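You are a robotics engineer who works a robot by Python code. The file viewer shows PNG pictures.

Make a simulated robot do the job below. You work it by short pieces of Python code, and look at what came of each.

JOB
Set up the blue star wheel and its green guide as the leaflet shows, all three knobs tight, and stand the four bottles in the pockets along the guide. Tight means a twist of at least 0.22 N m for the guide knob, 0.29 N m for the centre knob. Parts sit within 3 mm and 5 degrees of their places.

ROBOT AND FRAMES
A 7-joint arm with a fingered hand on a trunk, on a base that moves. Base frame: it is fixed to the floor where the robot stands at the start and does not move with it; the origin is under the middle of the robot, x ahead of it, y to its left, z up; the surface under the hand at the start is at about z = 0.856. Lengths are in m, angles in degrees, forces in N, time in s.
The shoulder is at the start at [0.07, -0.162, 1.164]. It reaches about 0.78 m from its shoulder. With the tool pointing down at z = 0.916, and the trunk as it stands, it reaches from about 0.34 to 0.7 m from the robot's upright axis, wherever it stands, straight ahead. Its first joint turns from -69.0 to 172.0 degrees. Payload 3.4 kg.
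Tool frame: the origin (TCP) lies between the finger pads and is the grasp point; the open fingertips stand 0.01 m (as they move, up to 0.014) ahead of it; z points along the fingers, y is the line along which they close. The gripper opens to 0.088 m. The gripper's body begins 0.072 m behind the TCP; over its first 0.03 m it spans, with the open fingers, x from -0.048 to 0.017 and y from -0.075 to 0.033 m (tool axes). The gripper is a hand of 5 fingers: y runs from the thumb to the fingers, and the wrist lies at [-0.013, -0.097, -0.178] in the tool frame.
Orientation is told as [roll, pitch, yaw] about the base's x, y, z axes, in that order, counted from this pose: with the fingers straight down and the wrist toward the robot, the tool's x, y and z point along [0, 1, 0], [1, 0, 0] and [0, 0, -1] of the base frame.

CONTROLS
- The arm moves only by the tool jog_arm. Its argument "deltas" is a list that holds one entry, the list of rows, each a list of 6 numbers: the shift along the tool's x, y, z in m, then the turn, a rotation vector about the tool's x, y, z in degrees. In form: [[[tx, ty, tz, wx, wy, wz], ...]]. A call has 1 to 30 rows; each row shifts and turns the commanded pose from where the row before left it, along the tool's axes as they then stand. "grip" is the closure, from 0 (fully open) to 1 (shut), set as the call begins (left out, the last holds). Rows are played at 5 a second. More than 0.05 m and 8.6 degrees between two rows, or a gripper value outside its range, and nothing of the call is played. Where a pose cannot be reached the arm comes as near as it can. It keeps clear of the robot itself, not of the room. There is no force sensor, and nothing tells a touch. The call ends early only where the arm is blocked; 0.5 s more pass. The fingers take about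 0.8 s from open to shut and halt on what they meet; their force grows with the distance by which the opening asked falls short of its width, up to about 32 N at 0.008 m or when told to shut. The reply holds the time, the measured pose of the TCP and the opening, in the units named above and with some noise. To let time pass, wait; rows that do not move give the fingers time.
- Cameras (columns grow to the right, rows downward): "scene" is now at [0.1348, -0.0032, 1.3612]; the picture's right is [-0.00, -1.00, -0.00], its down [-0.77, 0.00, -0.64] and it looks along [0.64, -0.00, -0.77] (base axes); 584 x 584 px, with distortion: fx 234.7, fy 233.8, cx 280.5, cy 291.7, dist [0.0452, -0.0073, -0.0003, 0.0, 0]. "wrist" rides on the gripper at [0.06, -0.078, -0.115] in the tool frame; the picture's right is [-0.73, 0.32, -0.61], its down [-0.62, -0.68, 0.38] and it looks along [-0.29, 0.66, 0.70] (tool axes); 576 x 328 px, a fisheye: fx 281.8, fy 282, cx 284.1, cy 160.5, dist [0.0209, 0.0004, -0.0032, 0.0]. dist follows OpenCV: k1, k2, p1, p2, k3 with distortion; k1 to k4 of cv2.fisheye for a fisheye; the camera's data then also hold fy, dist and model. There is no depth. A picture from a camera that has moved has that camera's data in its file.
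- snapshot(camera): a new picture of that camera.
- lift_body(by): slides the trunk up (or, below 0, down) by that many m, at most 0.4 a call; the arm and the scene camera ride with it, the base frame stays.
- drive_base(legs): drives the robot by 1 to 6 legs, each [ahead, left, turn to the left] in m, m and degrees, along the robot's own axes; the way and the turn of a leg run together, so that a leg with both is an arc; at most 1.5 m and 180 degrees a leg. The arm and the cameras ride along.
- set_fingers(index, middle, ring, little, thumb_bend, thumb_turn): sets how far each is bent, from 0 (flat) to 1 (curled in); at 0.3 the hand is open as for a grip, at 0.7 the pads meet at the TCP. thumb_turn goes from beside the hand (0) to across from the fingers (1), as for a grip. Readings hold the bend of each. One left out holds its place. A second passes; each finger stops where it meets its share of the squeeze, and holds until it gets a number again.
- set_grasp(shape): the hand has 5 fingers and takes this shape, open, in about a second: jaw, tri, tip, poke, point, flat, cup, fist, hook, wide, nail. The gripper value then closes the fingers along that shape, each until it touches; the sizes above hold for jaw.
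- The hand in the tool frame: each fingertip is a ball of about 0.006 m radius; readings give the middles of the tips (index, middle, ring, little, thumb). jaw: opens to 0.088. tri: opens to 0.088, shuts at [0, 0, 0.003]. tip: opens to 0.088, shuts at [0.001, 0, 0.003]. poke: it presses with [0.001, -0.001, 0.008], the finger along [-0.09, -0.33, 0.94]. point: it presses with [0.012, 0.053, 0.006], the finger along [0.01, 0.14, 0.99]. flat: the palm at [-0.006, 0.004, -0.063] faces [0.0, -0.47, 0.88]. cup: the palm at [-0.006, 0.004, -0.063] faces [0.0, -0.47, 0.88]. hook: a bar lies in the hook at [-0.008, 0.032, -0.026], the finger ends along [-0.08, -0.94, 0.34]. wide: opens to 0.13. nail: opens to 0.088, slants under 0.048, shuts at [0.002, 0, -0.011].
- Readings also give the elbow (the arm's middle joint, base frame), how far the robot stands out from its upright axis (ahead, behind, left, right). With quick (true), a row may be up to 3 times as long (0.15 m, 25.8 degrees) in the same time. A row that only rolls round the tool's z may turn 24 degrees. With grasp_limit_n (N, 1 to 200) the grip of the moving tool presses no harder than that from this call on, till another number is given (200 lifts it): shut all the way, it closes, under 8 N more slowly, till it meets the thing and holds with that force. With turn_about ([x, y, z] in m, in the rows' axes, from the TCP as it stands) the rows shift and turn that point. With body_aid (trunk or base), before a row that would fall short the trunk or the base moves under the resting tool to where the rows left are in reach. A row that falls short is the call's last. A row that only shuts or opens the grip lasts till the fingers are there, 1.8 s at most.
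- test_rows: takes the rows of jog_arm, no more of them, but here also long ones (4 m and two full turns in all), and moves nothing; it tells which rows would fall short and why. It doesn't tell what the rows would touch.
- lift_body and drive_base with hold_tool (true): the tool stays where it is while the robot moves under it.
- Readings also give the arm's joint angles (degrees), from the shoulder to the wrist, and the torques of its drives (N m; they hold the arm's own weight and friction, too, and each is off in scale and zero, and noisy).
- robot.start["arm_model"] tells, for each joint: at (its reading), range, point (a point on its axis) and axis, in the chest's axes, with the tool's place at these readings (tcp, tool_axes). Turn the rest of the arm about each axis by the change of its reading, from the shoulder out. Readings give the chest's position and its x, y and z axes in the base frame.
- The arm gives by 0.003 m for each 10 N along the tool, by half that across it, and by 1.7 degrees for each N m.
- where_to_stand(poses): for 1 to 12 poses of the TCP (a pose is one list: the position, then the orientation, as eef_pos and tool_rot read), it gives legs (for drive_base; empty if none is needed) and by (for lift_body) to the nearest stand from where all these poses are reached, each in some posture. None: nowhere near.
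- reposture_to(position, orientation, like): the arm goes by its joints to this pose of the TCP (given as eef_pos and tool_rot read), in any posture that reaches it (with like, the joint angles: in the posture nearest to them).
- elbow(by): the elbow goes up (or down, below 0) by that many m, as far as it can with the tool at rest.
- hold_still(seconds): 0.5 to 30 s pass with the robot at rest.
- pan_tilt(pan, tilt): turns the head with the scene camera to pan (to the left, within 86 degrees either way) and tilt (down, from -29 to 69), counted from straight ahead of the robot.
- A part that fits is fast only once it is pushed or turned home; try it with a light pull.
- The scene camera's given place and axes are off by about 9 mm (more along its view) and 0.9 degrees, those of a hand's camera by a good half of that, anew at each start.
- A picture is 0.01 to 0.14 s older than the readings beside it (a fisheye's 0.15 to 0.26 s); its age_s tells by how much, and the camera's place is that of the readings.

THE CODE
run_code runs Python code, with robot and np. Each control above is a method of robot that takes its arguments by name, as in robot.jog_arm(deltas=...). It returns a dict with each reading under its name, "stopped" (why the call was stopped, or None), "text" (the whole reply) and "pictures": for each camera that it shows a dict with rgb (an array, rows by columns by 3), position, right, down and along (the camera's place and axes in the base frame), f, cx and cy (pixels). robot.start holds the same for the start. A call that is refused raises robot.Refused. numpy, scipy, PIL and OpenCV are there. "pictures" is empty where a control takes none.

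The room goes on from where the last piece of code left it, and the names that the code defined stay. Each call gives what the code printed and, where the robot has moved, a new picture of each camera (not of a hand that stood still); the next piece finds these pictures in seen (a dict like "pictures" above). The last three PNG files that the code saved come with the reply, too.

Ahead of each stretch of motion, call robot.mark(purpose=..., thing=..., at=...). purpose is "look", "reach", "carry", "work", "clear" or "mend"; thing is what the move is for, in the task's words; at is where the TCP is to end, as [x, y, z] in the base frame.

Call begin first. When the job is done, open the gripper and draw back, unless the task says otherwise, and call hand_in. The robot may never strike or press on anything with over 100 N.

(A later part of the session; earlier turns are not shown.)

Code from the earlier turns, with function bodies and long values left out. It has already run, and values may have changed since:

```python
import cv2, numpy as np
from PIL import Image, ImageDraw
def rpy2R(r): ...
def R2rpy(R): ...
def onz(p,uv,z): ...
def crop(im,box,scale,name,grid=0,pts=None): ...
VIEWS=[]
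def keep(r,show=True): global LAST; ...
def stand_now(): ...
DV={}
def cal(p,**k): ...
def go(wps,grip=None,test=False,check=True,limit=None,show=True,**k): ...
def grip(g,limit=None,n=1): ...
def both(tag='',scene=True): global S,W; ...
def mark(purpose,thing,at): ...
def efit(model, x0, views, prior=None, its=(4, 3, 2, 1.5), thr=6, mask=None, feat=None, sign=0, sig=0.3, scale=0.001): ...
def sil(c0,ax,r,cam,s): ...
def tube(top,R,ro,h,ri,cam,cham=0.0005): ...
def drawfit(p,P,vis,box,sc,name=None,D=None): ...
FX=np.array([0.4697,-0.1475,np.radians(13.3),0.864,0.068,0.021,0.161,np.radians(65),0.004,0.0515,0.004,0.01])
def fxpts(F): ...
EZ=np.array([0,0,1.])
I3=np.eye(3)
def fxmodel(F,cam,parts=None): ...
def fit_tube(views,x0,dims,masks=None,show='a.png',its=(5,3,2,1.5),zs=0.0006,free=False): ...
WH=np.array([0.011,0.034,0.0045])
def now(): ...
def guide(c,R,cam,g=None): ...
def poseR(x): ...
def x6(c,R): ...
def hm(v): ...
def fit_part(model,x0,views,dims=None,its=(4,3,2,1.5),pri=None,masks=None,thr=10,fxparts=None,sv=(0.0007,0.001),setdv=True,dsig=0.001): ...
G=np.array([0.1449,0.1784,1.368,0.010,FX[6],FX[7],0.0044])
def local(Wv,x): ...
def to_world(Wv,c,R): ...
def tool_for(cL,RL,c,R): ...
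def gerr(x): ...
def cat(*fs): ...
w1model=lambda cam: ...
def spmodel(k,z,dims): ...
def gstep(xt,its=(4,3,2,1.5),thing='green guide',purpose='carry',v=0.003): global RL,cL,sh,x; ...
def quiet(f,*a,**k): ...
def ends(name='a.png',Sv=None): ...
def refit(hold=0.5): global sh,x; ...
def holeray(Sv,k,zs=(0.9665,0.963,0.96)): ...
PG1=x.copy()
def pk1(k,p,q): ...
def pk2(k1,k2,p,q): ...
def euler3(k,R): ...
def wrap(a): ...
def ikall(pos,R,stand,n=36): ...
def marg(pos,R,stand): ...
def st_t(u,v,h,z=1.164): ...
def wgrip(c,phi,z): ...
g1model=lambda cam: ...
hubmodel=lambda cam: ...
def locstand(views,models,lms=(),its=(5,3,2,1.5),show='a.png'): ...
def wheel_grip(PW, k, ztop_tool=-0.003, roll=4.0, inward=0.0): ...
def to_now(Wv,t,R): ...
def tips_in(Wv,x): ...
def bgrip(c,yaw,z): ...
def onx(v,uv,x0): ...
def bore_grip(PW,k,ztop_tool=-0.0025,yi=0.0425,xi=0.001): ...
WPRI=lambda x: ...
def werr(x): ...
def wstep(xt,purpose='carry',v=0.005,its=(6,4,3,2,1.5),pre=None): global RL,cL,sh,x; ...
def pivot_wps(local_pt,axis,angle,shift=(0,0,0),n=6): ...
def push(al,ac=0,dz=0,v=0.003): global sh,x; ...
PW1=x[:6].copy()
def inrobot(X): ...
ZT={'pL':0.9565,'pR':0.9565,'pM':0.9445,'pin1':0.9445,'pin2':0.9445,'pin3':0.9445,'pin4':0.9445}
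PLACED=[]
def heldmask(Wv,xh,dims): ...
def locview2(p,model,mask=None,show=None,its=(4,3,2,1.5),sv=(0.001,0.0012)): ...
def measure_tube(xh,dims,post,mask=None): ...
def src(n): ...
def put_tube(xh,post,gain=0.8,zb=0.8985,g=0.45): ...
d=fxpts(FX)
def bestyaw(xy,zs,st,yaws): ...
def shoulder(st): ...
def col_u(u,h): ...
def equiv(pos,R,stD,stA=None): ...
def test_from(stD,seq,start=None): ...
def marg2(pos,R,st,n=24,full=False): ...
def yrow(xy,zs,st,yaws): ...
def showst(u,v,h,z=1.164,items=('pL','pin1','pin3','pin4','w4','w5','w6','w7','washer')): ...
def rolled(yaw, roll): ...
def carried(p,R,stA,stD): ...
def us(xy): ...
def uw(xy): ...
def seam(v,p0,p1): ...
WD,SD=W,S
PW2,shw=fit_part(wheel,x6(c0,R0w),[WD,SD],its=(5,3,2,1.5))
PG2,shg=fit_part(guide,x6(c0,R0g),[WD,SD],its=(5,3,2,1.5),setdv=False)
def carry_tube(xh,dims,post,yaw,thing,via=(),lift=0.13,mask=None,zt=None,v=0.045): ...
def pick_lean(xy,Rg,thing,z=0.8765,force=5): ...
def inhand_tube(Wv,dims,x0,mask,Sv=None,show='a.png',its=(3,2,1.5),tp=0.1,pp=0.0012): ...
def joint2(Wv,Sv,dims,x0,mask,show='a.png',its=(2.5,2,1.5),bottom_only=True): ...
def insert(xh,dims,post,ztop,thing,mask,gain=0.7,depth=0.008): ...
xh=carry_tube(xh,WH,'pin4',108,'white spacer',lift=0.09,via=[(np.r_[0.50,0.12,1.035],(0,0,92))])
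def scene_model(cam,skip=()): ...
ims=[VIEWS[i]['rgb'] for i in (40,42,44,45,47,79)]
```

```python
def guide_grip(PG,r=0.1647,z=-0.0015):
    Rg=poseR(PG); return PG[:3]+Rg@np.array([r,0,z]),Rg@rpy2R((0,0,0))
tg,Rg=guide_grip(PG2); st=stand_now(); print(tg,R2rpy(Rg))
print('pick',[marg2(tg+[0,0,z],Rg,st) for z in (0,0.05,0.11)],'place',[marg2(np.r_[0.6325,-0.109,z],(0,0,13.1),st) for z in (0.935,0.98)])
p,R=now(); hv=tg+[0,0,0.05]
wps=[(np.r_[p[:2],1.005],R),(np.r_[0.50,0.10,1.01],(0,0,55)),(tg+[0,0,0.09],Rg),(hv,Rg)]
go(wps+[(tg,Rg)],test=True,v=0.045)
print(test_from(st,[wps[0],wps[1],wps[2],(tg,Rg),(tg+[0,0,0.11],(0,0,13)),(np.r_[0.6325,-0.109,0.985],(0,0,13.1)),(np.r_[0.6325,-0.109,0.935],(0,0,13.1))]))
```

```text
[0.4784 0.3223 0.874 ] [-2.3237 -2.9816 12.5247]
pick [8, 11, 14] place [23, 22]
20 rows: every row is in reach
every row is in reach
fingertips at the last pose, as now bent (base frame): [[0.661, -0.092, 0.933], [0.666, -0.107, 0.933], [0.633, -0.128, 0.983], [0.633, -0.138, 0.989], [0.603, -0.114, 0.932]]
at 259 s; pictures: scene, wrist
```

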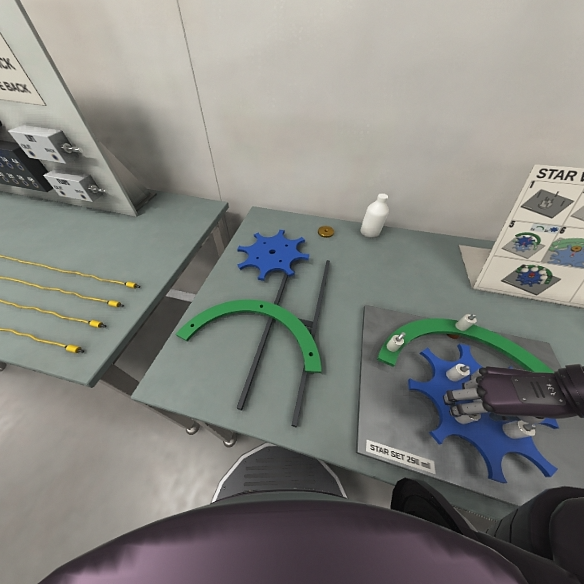

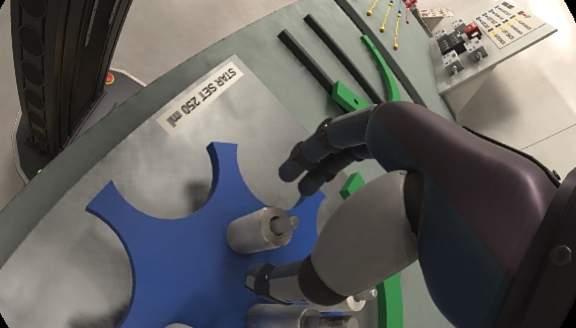

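```python
mark('reach','green guide',hv); go(wps,grip=0.35,v=0.045); both('hover_g2')
x,sh=fit_part(guide,PG2,[W,S],its=(6,4,3,2,1.5),pri=lambda x:np.r_[(x[:3]-PG2[:3])/0.0015,(x[3:6]-PG2[3:6])/0.005])
sh(0,(0,0,576,328),2,'a.png'); print(tips_in(W,x))
```

```text
t 264.0 at [0.4795 0.3234 0.9223] [-2.38 -2.76 12.45] err mm [ 1.1  1.1 -1.7] deg [-0.1   0.2  -0.07] w 0.0573 
   q [110.5, 0.9, -127.1, 107.4, 65.4, -73.7, 129.9] el [0.4693, 0.1133, 1.2585] tq [11.67, 1.78, 2.25, -1.21, -0.4, -0.33, 0.09]
views W 191 S 192
pose [0.3177 0.2864 0.8679] [-1.87 -3.31 12.57] [] [70, 181] med 0.11 inl 0.94 sd [0.41 0.39 0.62 0.16 0.16 0.08] dv [[0.0, -0.2, -0.4], [-0.0, 0.0, 0.0]]
[[ 0.2027  0.0063  0.0433]
 [ 0.2019 -0.0095  0.042 ]
 [ 0.1616 -0.0227  0.0919]
 [ 0.1614 -0.0326  0.0978]
 [ 0.1338 -0.0016  0.0432]]
at 264 s; pictures: scene, wrist, a.png
```

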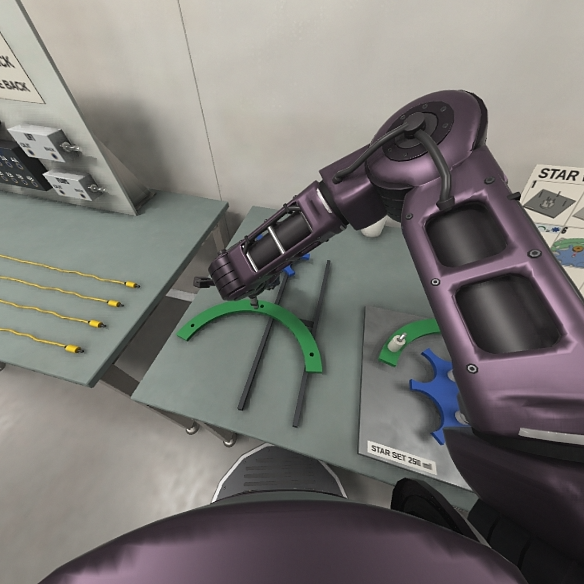

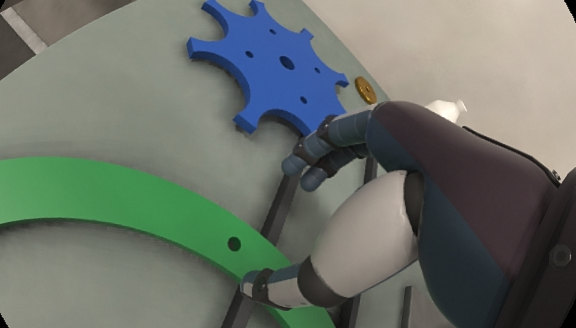

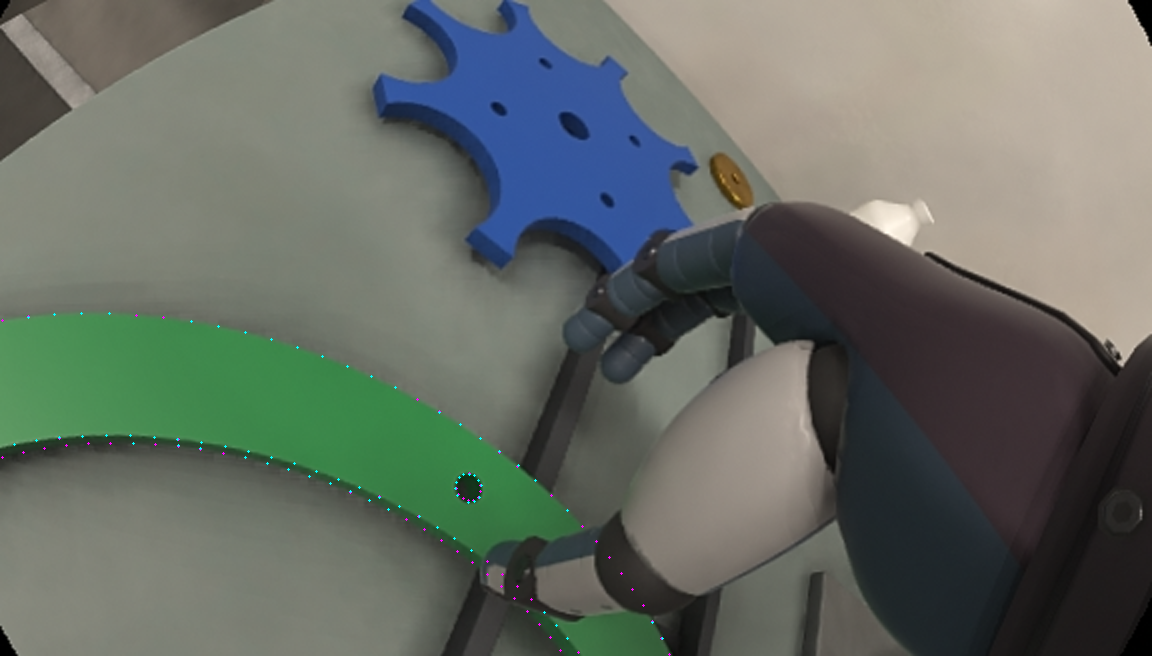

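```python
for uv in ((523/2,467/2),(566/2,356/2),(476/2,572/2)): print((onz(cal(W),np.array([uv]),0.867)-x[:3])@poseR(x))
PG2=x.copy(); tg,Rg=to_now(W,*guide_grip(x))
mark('reach','green guide',tg); go([(tg+[0,0,0.025],Rg),(tg,Rg)],v=0.02,blend=0.01); both('at_g2')
x,sh=fit_part(guide,PG2,[W,S],its=(4,3,2,1.5),pri=lambda x:np.r_[(x[:3]-PG2[:3])/0.001,(x[3:6]-PG2[3:6])/0.003])
sh(0,(0,0,576,328),2,'a.png'); print(tips_in(W,x))
```

```text
[ 0.1843 -0.0195 -0.0108]
[ 0.2395 -0.0179 -0.0135]
[ 0.1414 -0.0187 -0.0087]
t 265.3 at [0.4783 0.3225 0.8759] [-2.63 -3.33 12.44] err mm [ 0. -0.  1.] deg [ 0.02 -0.51 -0.16] w 0.0573 
   q [104.5, -1.6, -131.2, 104.7, 59.8, -73.0, 134.1] el [0.4695, 0.1288, 1.2256] tq [11.02, 1.58, 1.89, -0.58, -0.53, -0.29, 0.15]
views W 193 S 194
pose [0.3177 0.2867 0.8678] [-1.92 -3.24 12.57] [] [51, 166] med 0.13 inl 0.88 sd [0.41 0.43 0.48 0.1  0.13 0.07] dv [[0.5, -0.9, 0.3], [-0.1, 0.1, -0.0]]
[[ 0.1995  0.0066 -0.0017]
 [ 0.1986 -0.0092 -0.003 ]
 [ 0.1578 -0.0222  0.0465]
 [ 0.1575 -0.0321  0.0525]
 [ 0.1305 -0.0013 -0.0026]]
at 265 s; pictures: scene, wrist, a.png
```

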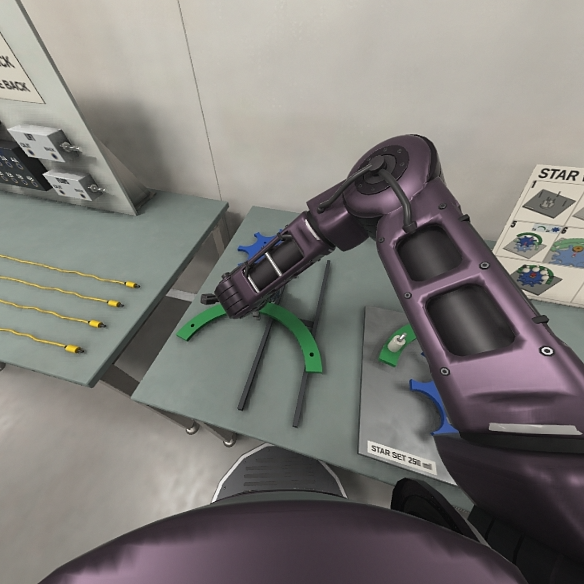

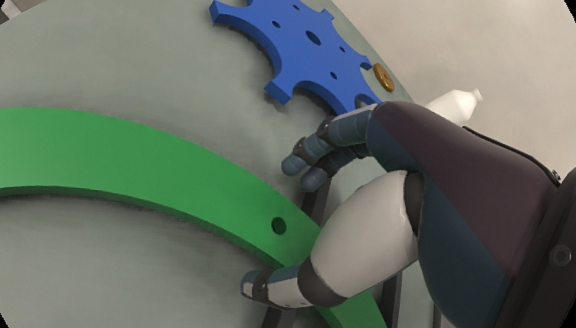

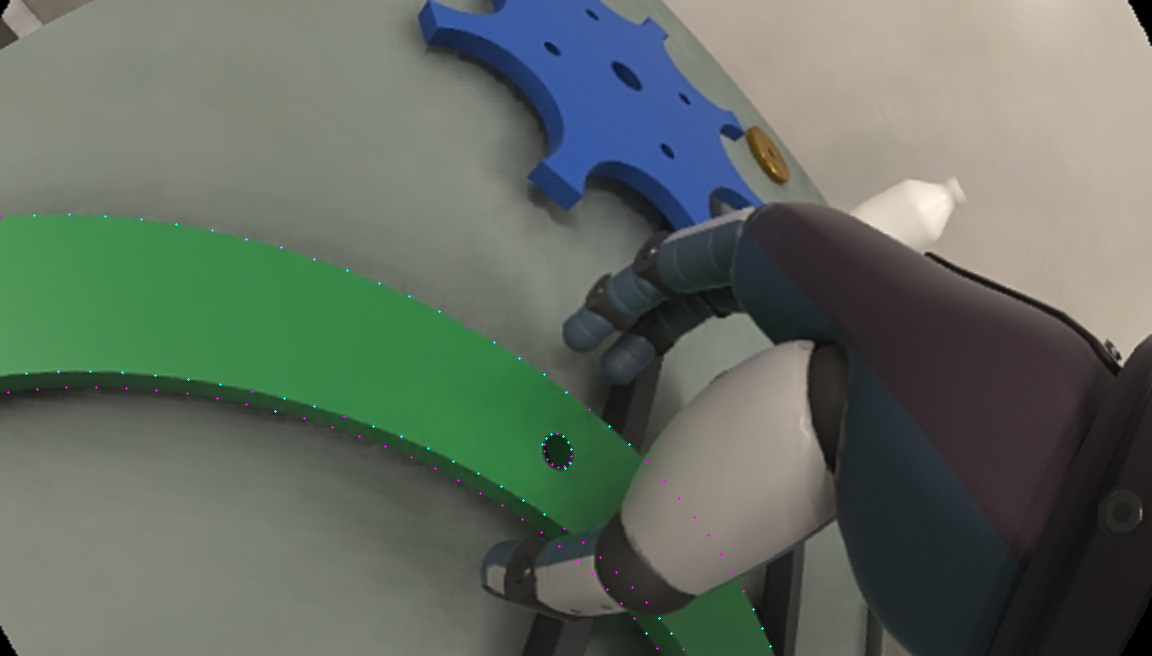

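```python
p,R=now(); tg=p+[0,0,-0.0025]; mark('reach','green guide',tg); go([(tg,R)],v=0.003,vend=0.003)
grip(1.0,20); both('g2_gripped')
x,sh=fit_part(guide,x,[W,S],its=(6,4,3,2,1.5),pri=lambda x:np.r_[(x[:3]-PG2[:3])/0.003,(x[3:6]-PG2[3:6])/0.02])
sh(0,(0,0,576,328),2,'a.png'); print(tips_in(W,x))
```

```text
t 266.2 at [0.478  0.3231 0.8735] [-2.7  -3.27 12.47] err mm [-0.3  0.6  0.1] deg [-0.08  0.05  0.02] w 0.0573 
   q [104.1, -1.8, -131.3, 104.4, 59.5, -73.0, 134.3] el [0.4695, 0.1295, 1.2217] tq [11.18, 0.51, 1.97, -1.07, -0.49, -0.37, 0.14]
grip 1.0 w 0.0263 tips [[0.0071, 0.0187, 0.0039], [-0.0077, 0.0184, 0.0032], [-0.0216, -0.006, -0.0488], [-0.0299, -0.0076, -0.0541], [-0.0003, -0.0217, 0.0033]] bend [0.59, 0.6, 0.97, 0.98, 0.56, 1.0] None
views W 195 S 196
pose [0.3173 0.2871 0.8684] [-2.04 -3.09 12.4 ] [] [47, 154] med 0.10 inl 0.92 sd [0.44 0.45 0.61 0.14 0.19 0.08] dv [[0.3, -0.7, -0.1], [-0.1, 0.1, 0.0]]
[[ 0.1837  0.0068 -0.0061]
 [ 0.1834 -0.008  -0.0054]
 [ 0.1584 -0.0218  0.0463]
 [ 0.1567 -0.0301  0.0516]
 [ 0.1433 -0.0006 -0.006 ]]
at 268 s; pictures: scene, wrist, a.png
```

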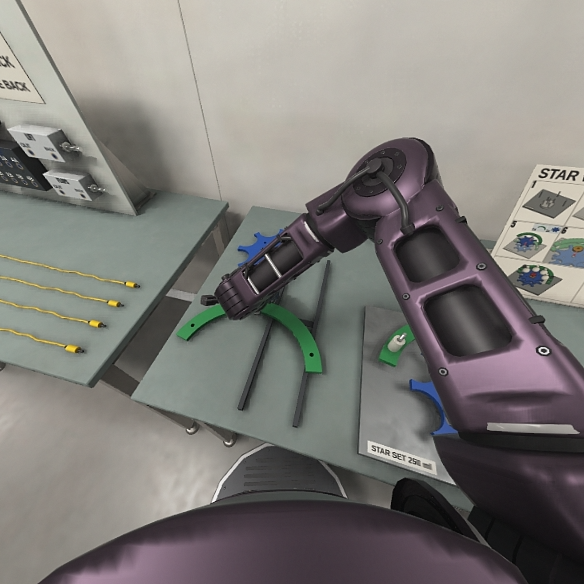

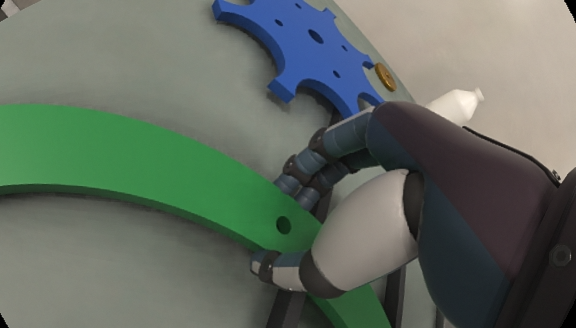

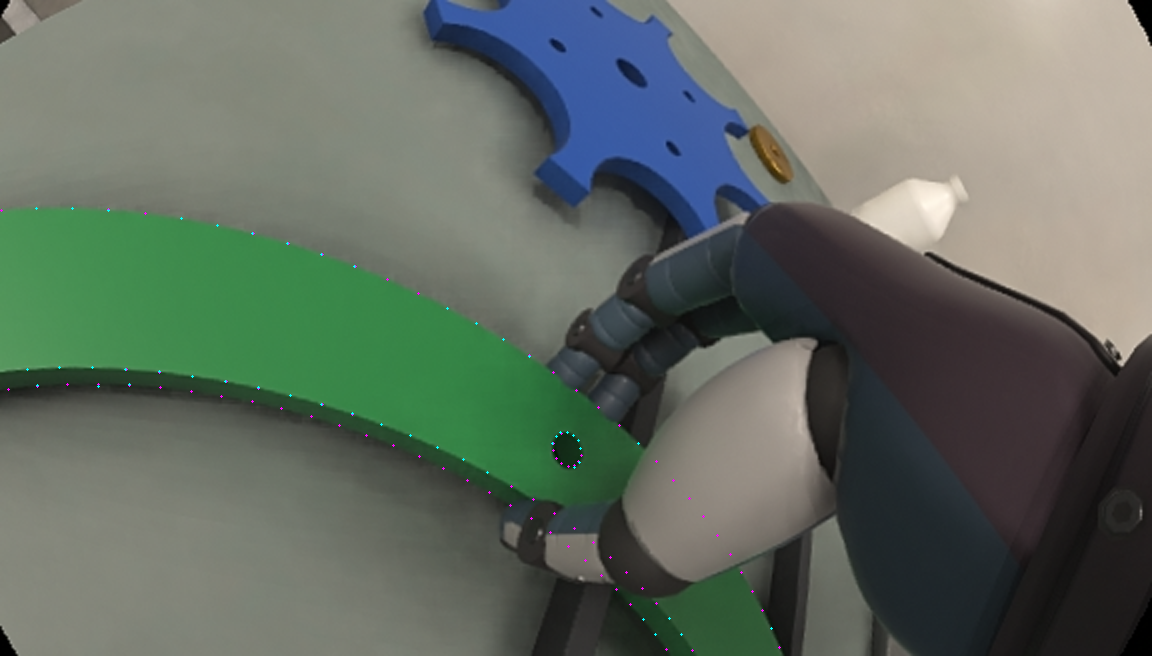

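```python
cL,RL=local(W,x); p,R=now()
tgf=np.r_[0.6325,-0.109,0.94]; mark('carry','green guide',tgf)
go([(p+[0,0,0.008],R),(p+[0,0,0.035],(0,0,12.8))],v=0.008,vend=0.004,blend=0.005); both('g2_lift')
x,sh=fit_part(guide,to_world(W,cL,RL),[W,S],its=(8,6,4,3,2,1.5))
sh(0,(0,0,576,328),2,'a.png'); print(tips_in(W,x)); sh(1,(150,250,350,400),5,'b.png')
```

```text
t 269.6 at [0.4794 0.3218 0.9079] [ 0.22  0.2  13.  ] err mm [ 1.3 -1.2 -0.6] deg [0.17 0.24 0.2 ] w 0.0226 
   q [108.3, 3.6, -127.2, 107.7, 63.1, -70.4, 129.9] el [0.4828, 0.1054, 1.2462] tq [11.52, 1.42, 2.59, -1.53, -0.42, -0.21, 0.05]
views W 197 S 198
pose [0.3198 0.287  0.9101] [-0.29  0.02 12.31] [] [52, 167] med 0.11 inl 0.94 sd [0.46 0.43 0.66 0.13 0.18 0.1 ] dv [[0.5, -0.3, -0.8], [-0.1, 0.1, 0.1]]
[[ 0.1826  0.0073 -0.0066]
 [ 0.1823 -0.0076 -0.0059]
 [ 0.1609 -0.0214  0.0525]
 [ 0.1598 -0.0313  0.0558]
 [ 0.1422 -0.0006 -0.0041]]
at 270 s; pictures: scene, wrist, a.png, b.png
```

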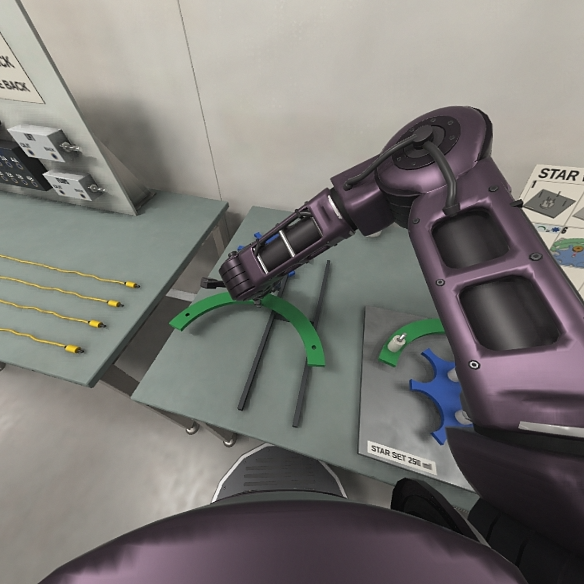

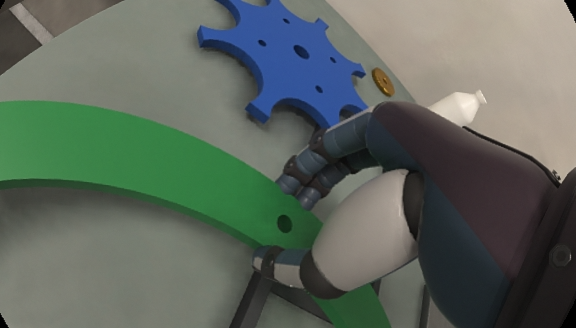

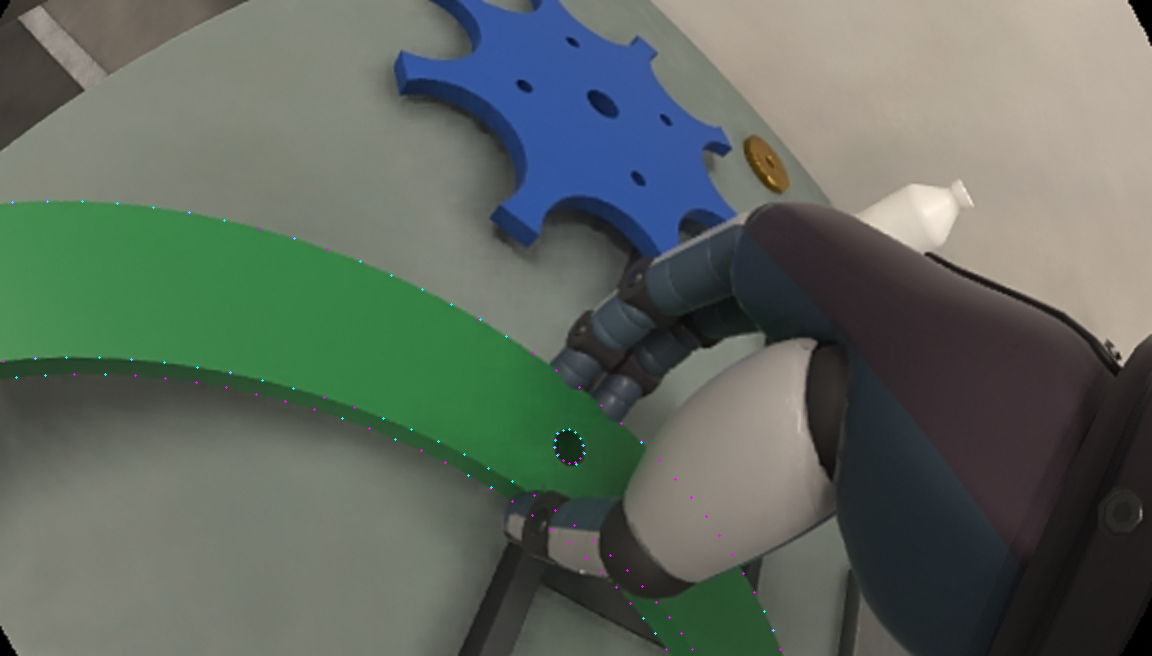

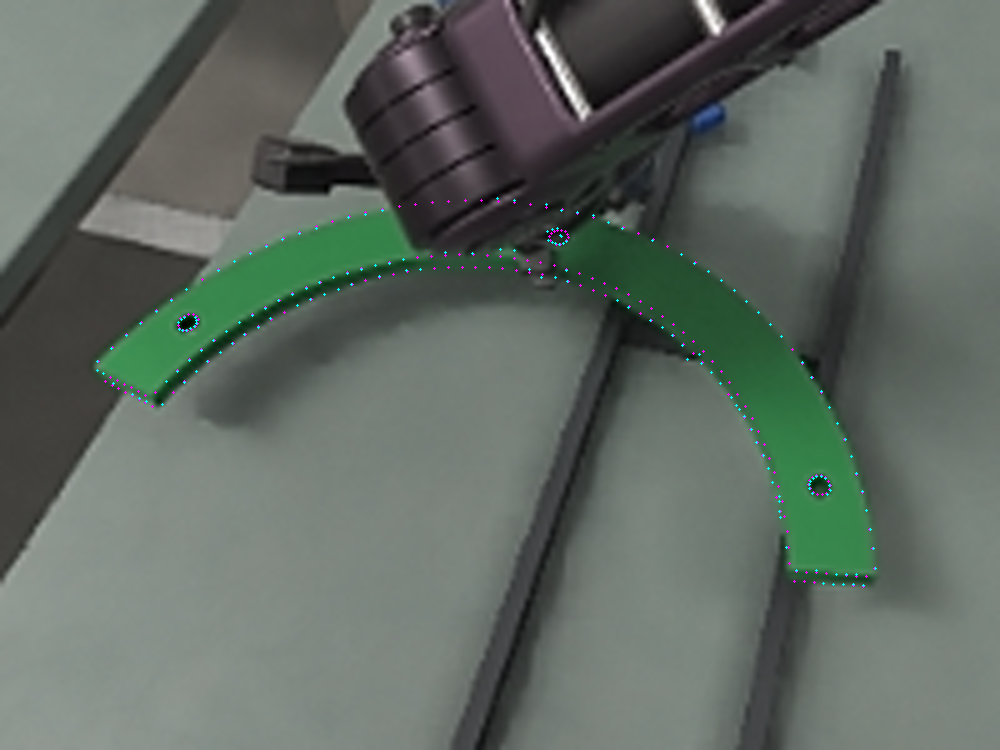

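```python
cL,RL=local(W,x)
GT=lambda zb:np.r_[PG1[:2],zb+0.010,0,0,PG1[5]]
tg,Rg=tool_for(cL,RL,GT(0.966)[:3],poseR(GT(0.966)))
mark('look','green guide',now()[0]); keep(robot.pan_tilt(pan=-22,tilt=50.6),False)
p,R=now(); mark('carry','green guide',tg)
go([(np.r_[p[:2]+[0.01,-0.01],0.985],R),(np.r_[0.59,0.09,1.0],Rg),(tg+[0,0,0.025],Rg),(tg,Rg)],v=0.03,blend=0.02); both('g2_hover')
FXW=FXS=cat(*[spmodel(k,0.9308,WH) for k in ('pin1','pin4','pin3','pin2')],w1model)
locview2(S,FXS,sv=(0.002,0.006),its=(6,4,3,2,1.5))
SDV=DV[S['id']].copy()
x,sh=fit_part(guide,to_world(W,cL,RL),[W,S],fxparts=[FXW,FXS],its=(8,6,4,3,2,1.5),setdv=False); gerr(x)
sh(0,(0,0,576,328),2,'a.png'); sh(1,(230,230,480,450),5,'b.png')
```

```text
t 275.7 at [ 0.6292 -0.1098  0.9754] [ 0.32 -0.01 14.19] err mm [-2.5 -0.1  2.1] deg [-0.11 -0.14  0.09] w 0.0211 
   q [123.2, 101.9, -121.0, 121.8, 62.1, -65.5, 41.3] el [0.3548, -0.3259, 1.1351] tq [3.82, -7.35, 3.55, 0.99, -0.37, 0.53, 0.13]
views W 199 S 200
loc 200 [ 2.77 -1.11 -0.4   0.04  0.12  0.03] 508 0.21 0.93 [1.08 1.02 0.95]
pose [ 0.4716 -0.1528  0.975 ] [ 0.9  -0.67 15.56] [] [73, 735] med 0.18 inl 0.94 sd [0.19 0.19 0.34 0.08 0.13 0.07] dv [[0.5, -1.4, 0.1], [1.3, -0.1, -0.1]]
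pL off mm [-7.18 -4.68] bottom z 0.9678
pM off mm [-2.06  0.78] bottom z 0.9675
pR off mm [ 5.08 -1.53] bottom z 0.9643
at 276 s; pictures: scene, wrist, a.png, b.png
```

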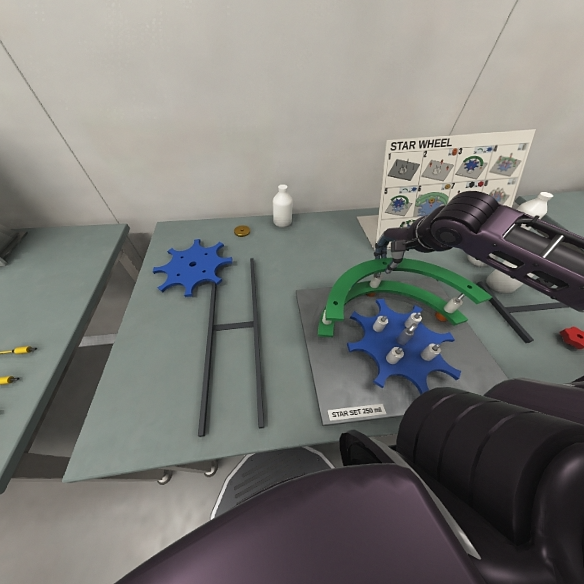

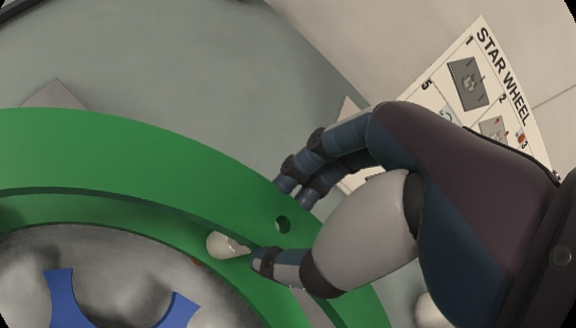

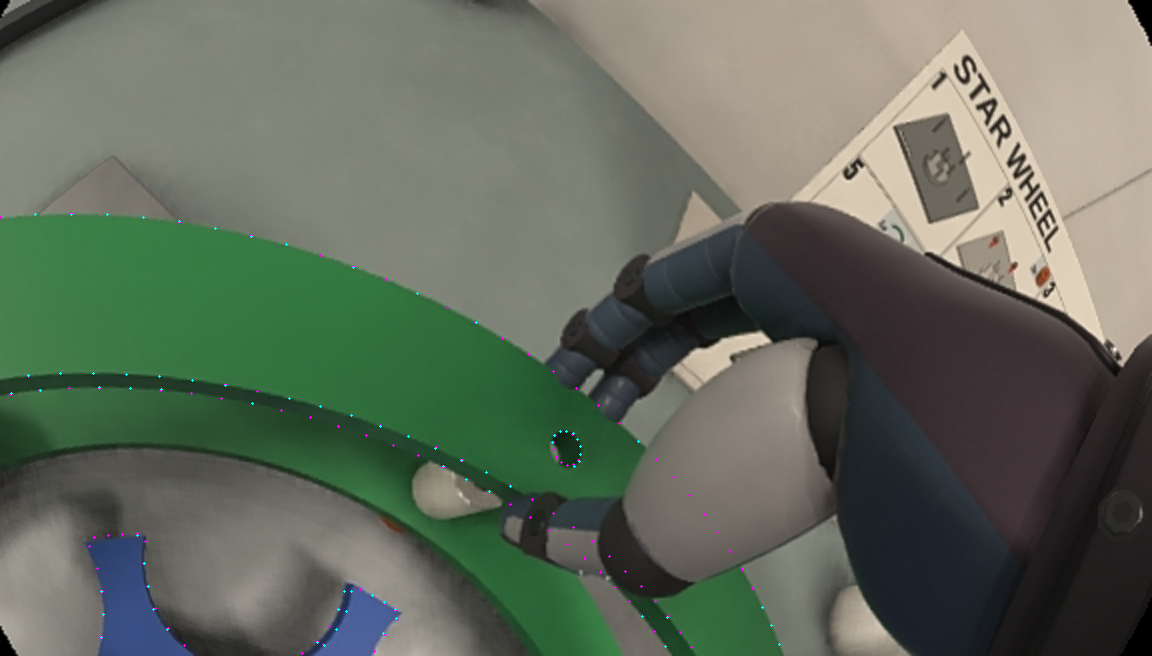

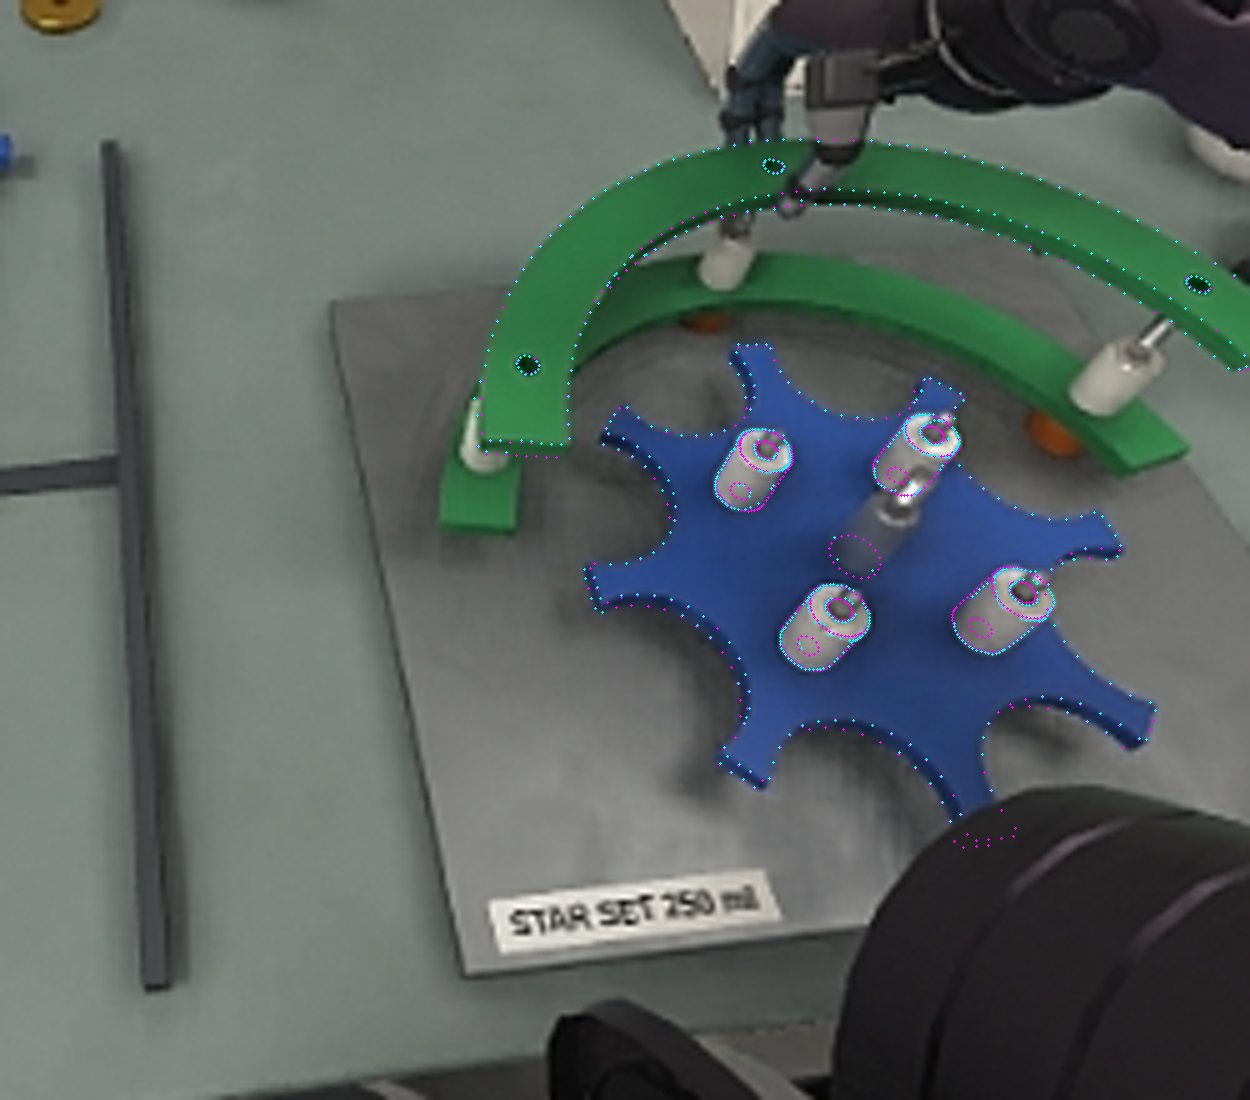

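```python
SSV=[0.002,0.004]
def fit_part(model,x0,views,dims=None,its=(4,3,2,1.5),pri=None,masks=None,thr=10,fxparts=None,sv=(0.0007,0.001),setdv=True,dsig=0.001):
    n=len(views); nd=0 if dims is None else len(dims); x0=np.array(x0,float)
    d0=[DV.get(v['id'],np.zeros(6) if v['cam']=='wrist' else SDV).copy() for v in views]
    dm=np.array([np.zeros(6) if v['cam']=='wrist' else SDV for v in views])
    def m(x,j,_):
        q=cal(views[j],dv=x[6+nd+6*j:12+nd+6*j]); P,T,v=model(x[:3],poseR(x),q['position'],x[6:6+nd] if nd else None)
        if fxparts is not None and fxparts[j]:
            P2,T2,v2=fxparts[j](q['position']) if callable(fxparts[j]) else fxmodel(FX,q['position'],fxparts[j]); P=np.vstack([P,P2]); T=np.vstack([T,T2]); v=np.r_[v,v2]
        return P,T,v,q
    def prior(x):
        o=[((x[6+nd:].reshape(-1,6)-dm)/np.array([np.repeat(sv if v['cam']=='wrist' else SSV,3) for v in views])).ravel()]
        if nd: o.append((x[6:6+nd]-dims)/dsig)
        if pri is not None: o.append(pri(x))
        return np.concatenate(o)
    x,info=efit(m,np.r_[x0,dims if nd else [],np.ravel(d0)],views,prior=prior,its=its,thr=thr,mask=masks if masks is not None else [hm(v) for v in views],sig=0.4)
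    if setdv:
        for j,v in enumerate(views): DV[v['id']]=x[6+nd+6*j:12+nd+6*j]
    print('pose',x[:3],np.degrees(x[3:6]).round(2),x[6:6+nd],[int(d[2].sum()) for d in info['D']],'med %.2f inl %.2f'%(info['med'],info['inl']),'sd',(info['sd'][:6]*np.r_[[1000]*3,[57.3]*3]).round(2),'dv',(x[6+nd:].reshape(-1,6)[:,:3]*1000).round(1).tolist())
    def show(j,box,sc,name=None):
        P,T,v,q=m(x,j,None); return drawfit(q,P,v,box,sc,name,D=info['D'][j])
    return x[:6+nd],show
def hide_guide(f):
    # drop the model points that the held guide (pose x) hides
    def g(cam):
        P,T,v=f(cam); R=poseR(x); L=(P-x[:3])@R; c=(cam-x[:3])@R; v=v.copy()
        for z in (0,-0.01):
            t=(z-L[:,2])/(c[2]-L[:,2]); X=L+(c-L)*t[:,None]; r=np.hypot(X[:,0],X[:,1])
            v&=~((t>0)&(r>G[0]-0.004)&(r<G[1]+0.004)&(np.abs(np.arctan2(X[:,1],X[:,0]))<G[2]+0.03))
        return P,T,v
    return g
def sides(k):
    def f(cam):
        P,T,v=tube(np.r_[fxpts(FX)[k],0.9308],I3,WH[0],WH[1],WH[2],cam); v=v.copy(); v[:48]=False; v[96:120]=False; v[140:]=False; return P,T,v
    return f
FXW=FXS=hide_guide(cat(g1model,w1model,*[sides(k) for k in ZT]))
locview2(S,FXS,sv=(0.003,0.006),its=(3,2,1.5)); SDV=DV[S['id']].copy(); SSV=[0.0004,0.0006]
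x,sh=fit_part(guide,x,[W,S],fxparts=[FXW,FXS],its=(3,2,1.5)); gerr(x)
gstep(GT(0.9598),its=(6,4,3,2,1.5))
sh(0,(0,0,576,328),2,'a.png'); sh(1,(300,230,510,400),6,'b.png')
```

```text
loc 200 [ 0.49 -0.63 -0.99 -0.01 -0.07  0.1 ] 534 0.18 0.96 [0.72 0.79 0.87]
pose [ 0.471  -0.1523  0.9756] [ 1.04 -0.63 15.66] [] [141, 728] med 0.16 inl 0.94 sd [0.2  0.19 0.33 0.09 0.13 0.09] dv [[0.2, -1.9, 0.4], [0.4, -0.4, -0.7]]
pL off mm [-8.08 -4.16] bottom z 0.9688
pM off mm [-2.76  1.52] bottom z 0.9681
pR off mm [ 4.66 -0.86] bottom z 0.9645
t 277.8 at [ 0.6329 -0.1105  0.9669] [-0.53  0.66 11.68] err mm [ 1.   0.9 -0.2] deg [ 0.04 -0.2  -0.02] w 0.0213 
   q [122.0, 100.4, -122.3, 121.4, 59.4, -65.7, 45.5] el [0.3598, -0.326, 1.1374] tq [3.33, -6.99, 3.45, 0.84, -0.43, 0.52, 0.15]
views W 201 S 202
pose [ 0.4729 -0.1453  0.9678] [-0.39 -0.59 12.16] [] [109, 714] med 0.16 inl 0.93 sd [0.2  0.19 0.34 0.09 0.14 0.08] dv [[1.3, 2.3, 0.1], [0.5, -0.7, -1.1]]
pL off mm [3.57 0.74] bottom z 0.9571
pM off mm [ 1.57 -1.24] bottom z 0.9592
pR off mm [-1.07 -0.29] bottom z 0.9596
at 278 s; pictures: scene, wrist, a.png, b.png
```

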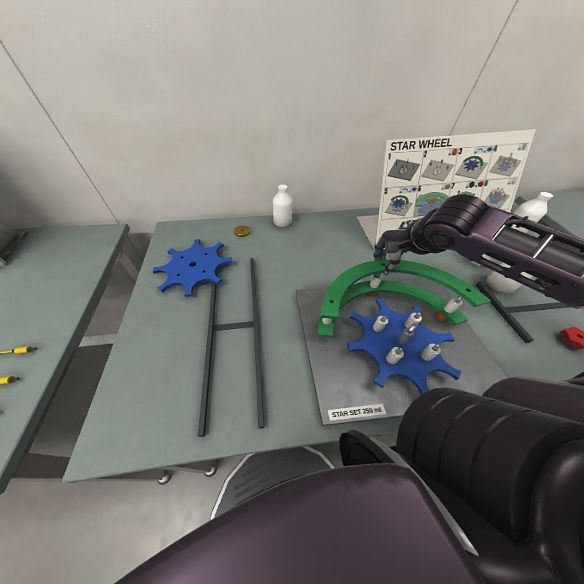

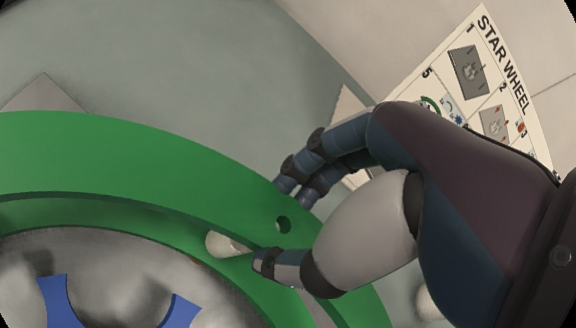

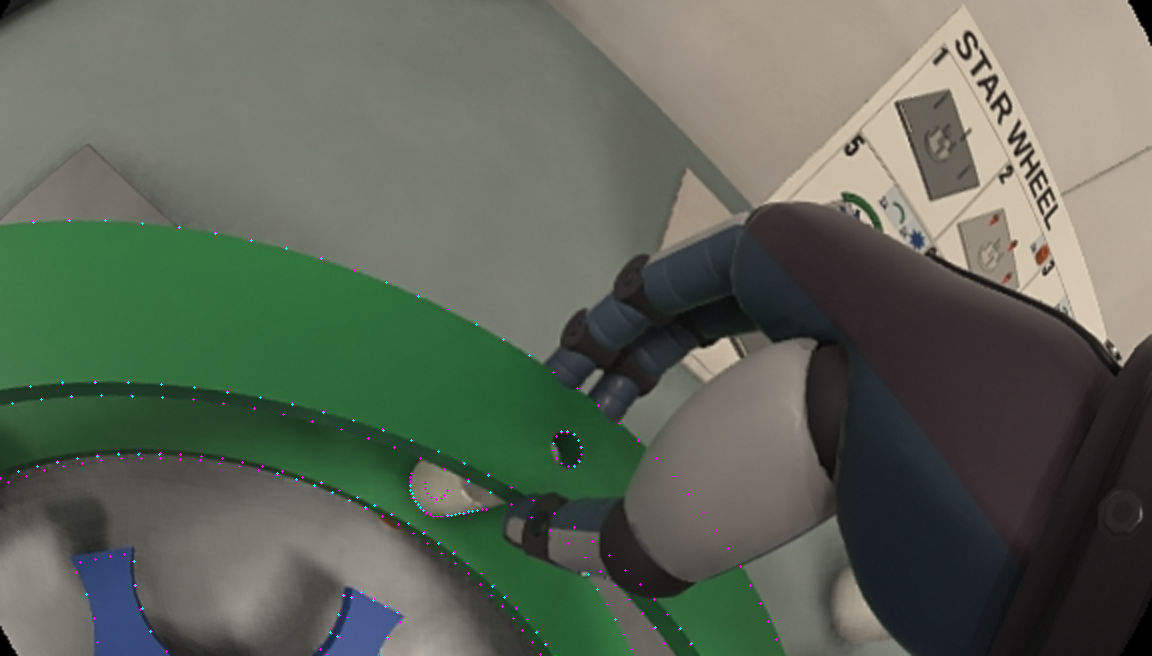

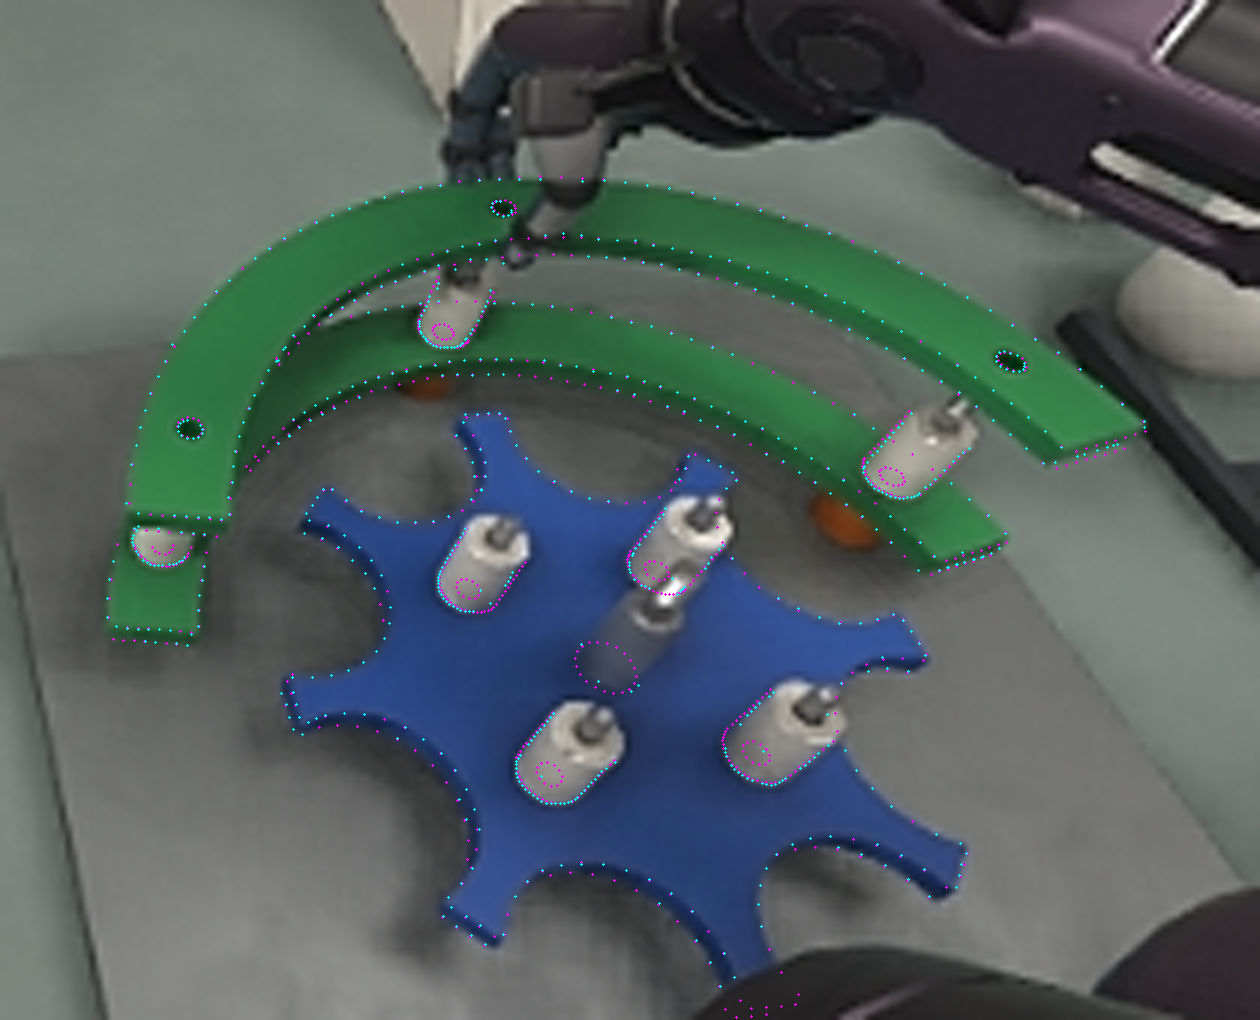

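```python
gerr(PG1)
xt=GT(0.9587); xt=x+0.85*(xt-x)
gstep(xt,its=(5,3,2,1.5))
print(tips_in(W,x))
sh(1,(300,230,510,400),6,'b.png')
```

```text
pL off mm [-0.3  -0.27] bottom z 0.8858
pM off mm [-0.12 -0.09] bottom z 0.8852
pR off mm [ 0.12 -0.18] bottom z 0.8855
t 278.6 at [ 0.6312 -0.1117  0.9654] [-0.37  1.33 12.25] err mm [-0.3 -2.2 -1.1] deg [-0.31  0.19 -0.29] w 0.0215 
   q [121.8, 100.3, -122.2, 121.0, 60.4, -65.6, 44.5] el [0.3598, -0.326, 1.1374] tq [3.4, -6.08, 3.72, 0.58, -0.32, 0.6, 0.05]
views W 203 S 204
pose [ 0.4715 -0.1442  0.9704] [-0.32  0.59 12.15] [] [141, 756] med 0.17 inl 0.95 sd [0.21 0.19 0.31 0.08 0.12 0.08] dv [[-0.8, 1.8, -0.6], [0.5, -0.4, -0.2]]
pL off mm [1.94 1.77] bottom z 0.9592
pM off mm [-0.07 -0.24] bottom z 0.9586
pR off mm [-2.74  0.73] bottom z 0.9602
[[ 0.1812  0.0072 -0.0044]
 [ 0.1814 -0.0095 -0.0049]
 [ 0.1597 -0.0223  0.0528]
 [ 0.1591 -0.0309  0.0565]
 [ 0.1425  0.0002 -0.0044]]
at 279 s; pictures: scene, wrist, b.png
```

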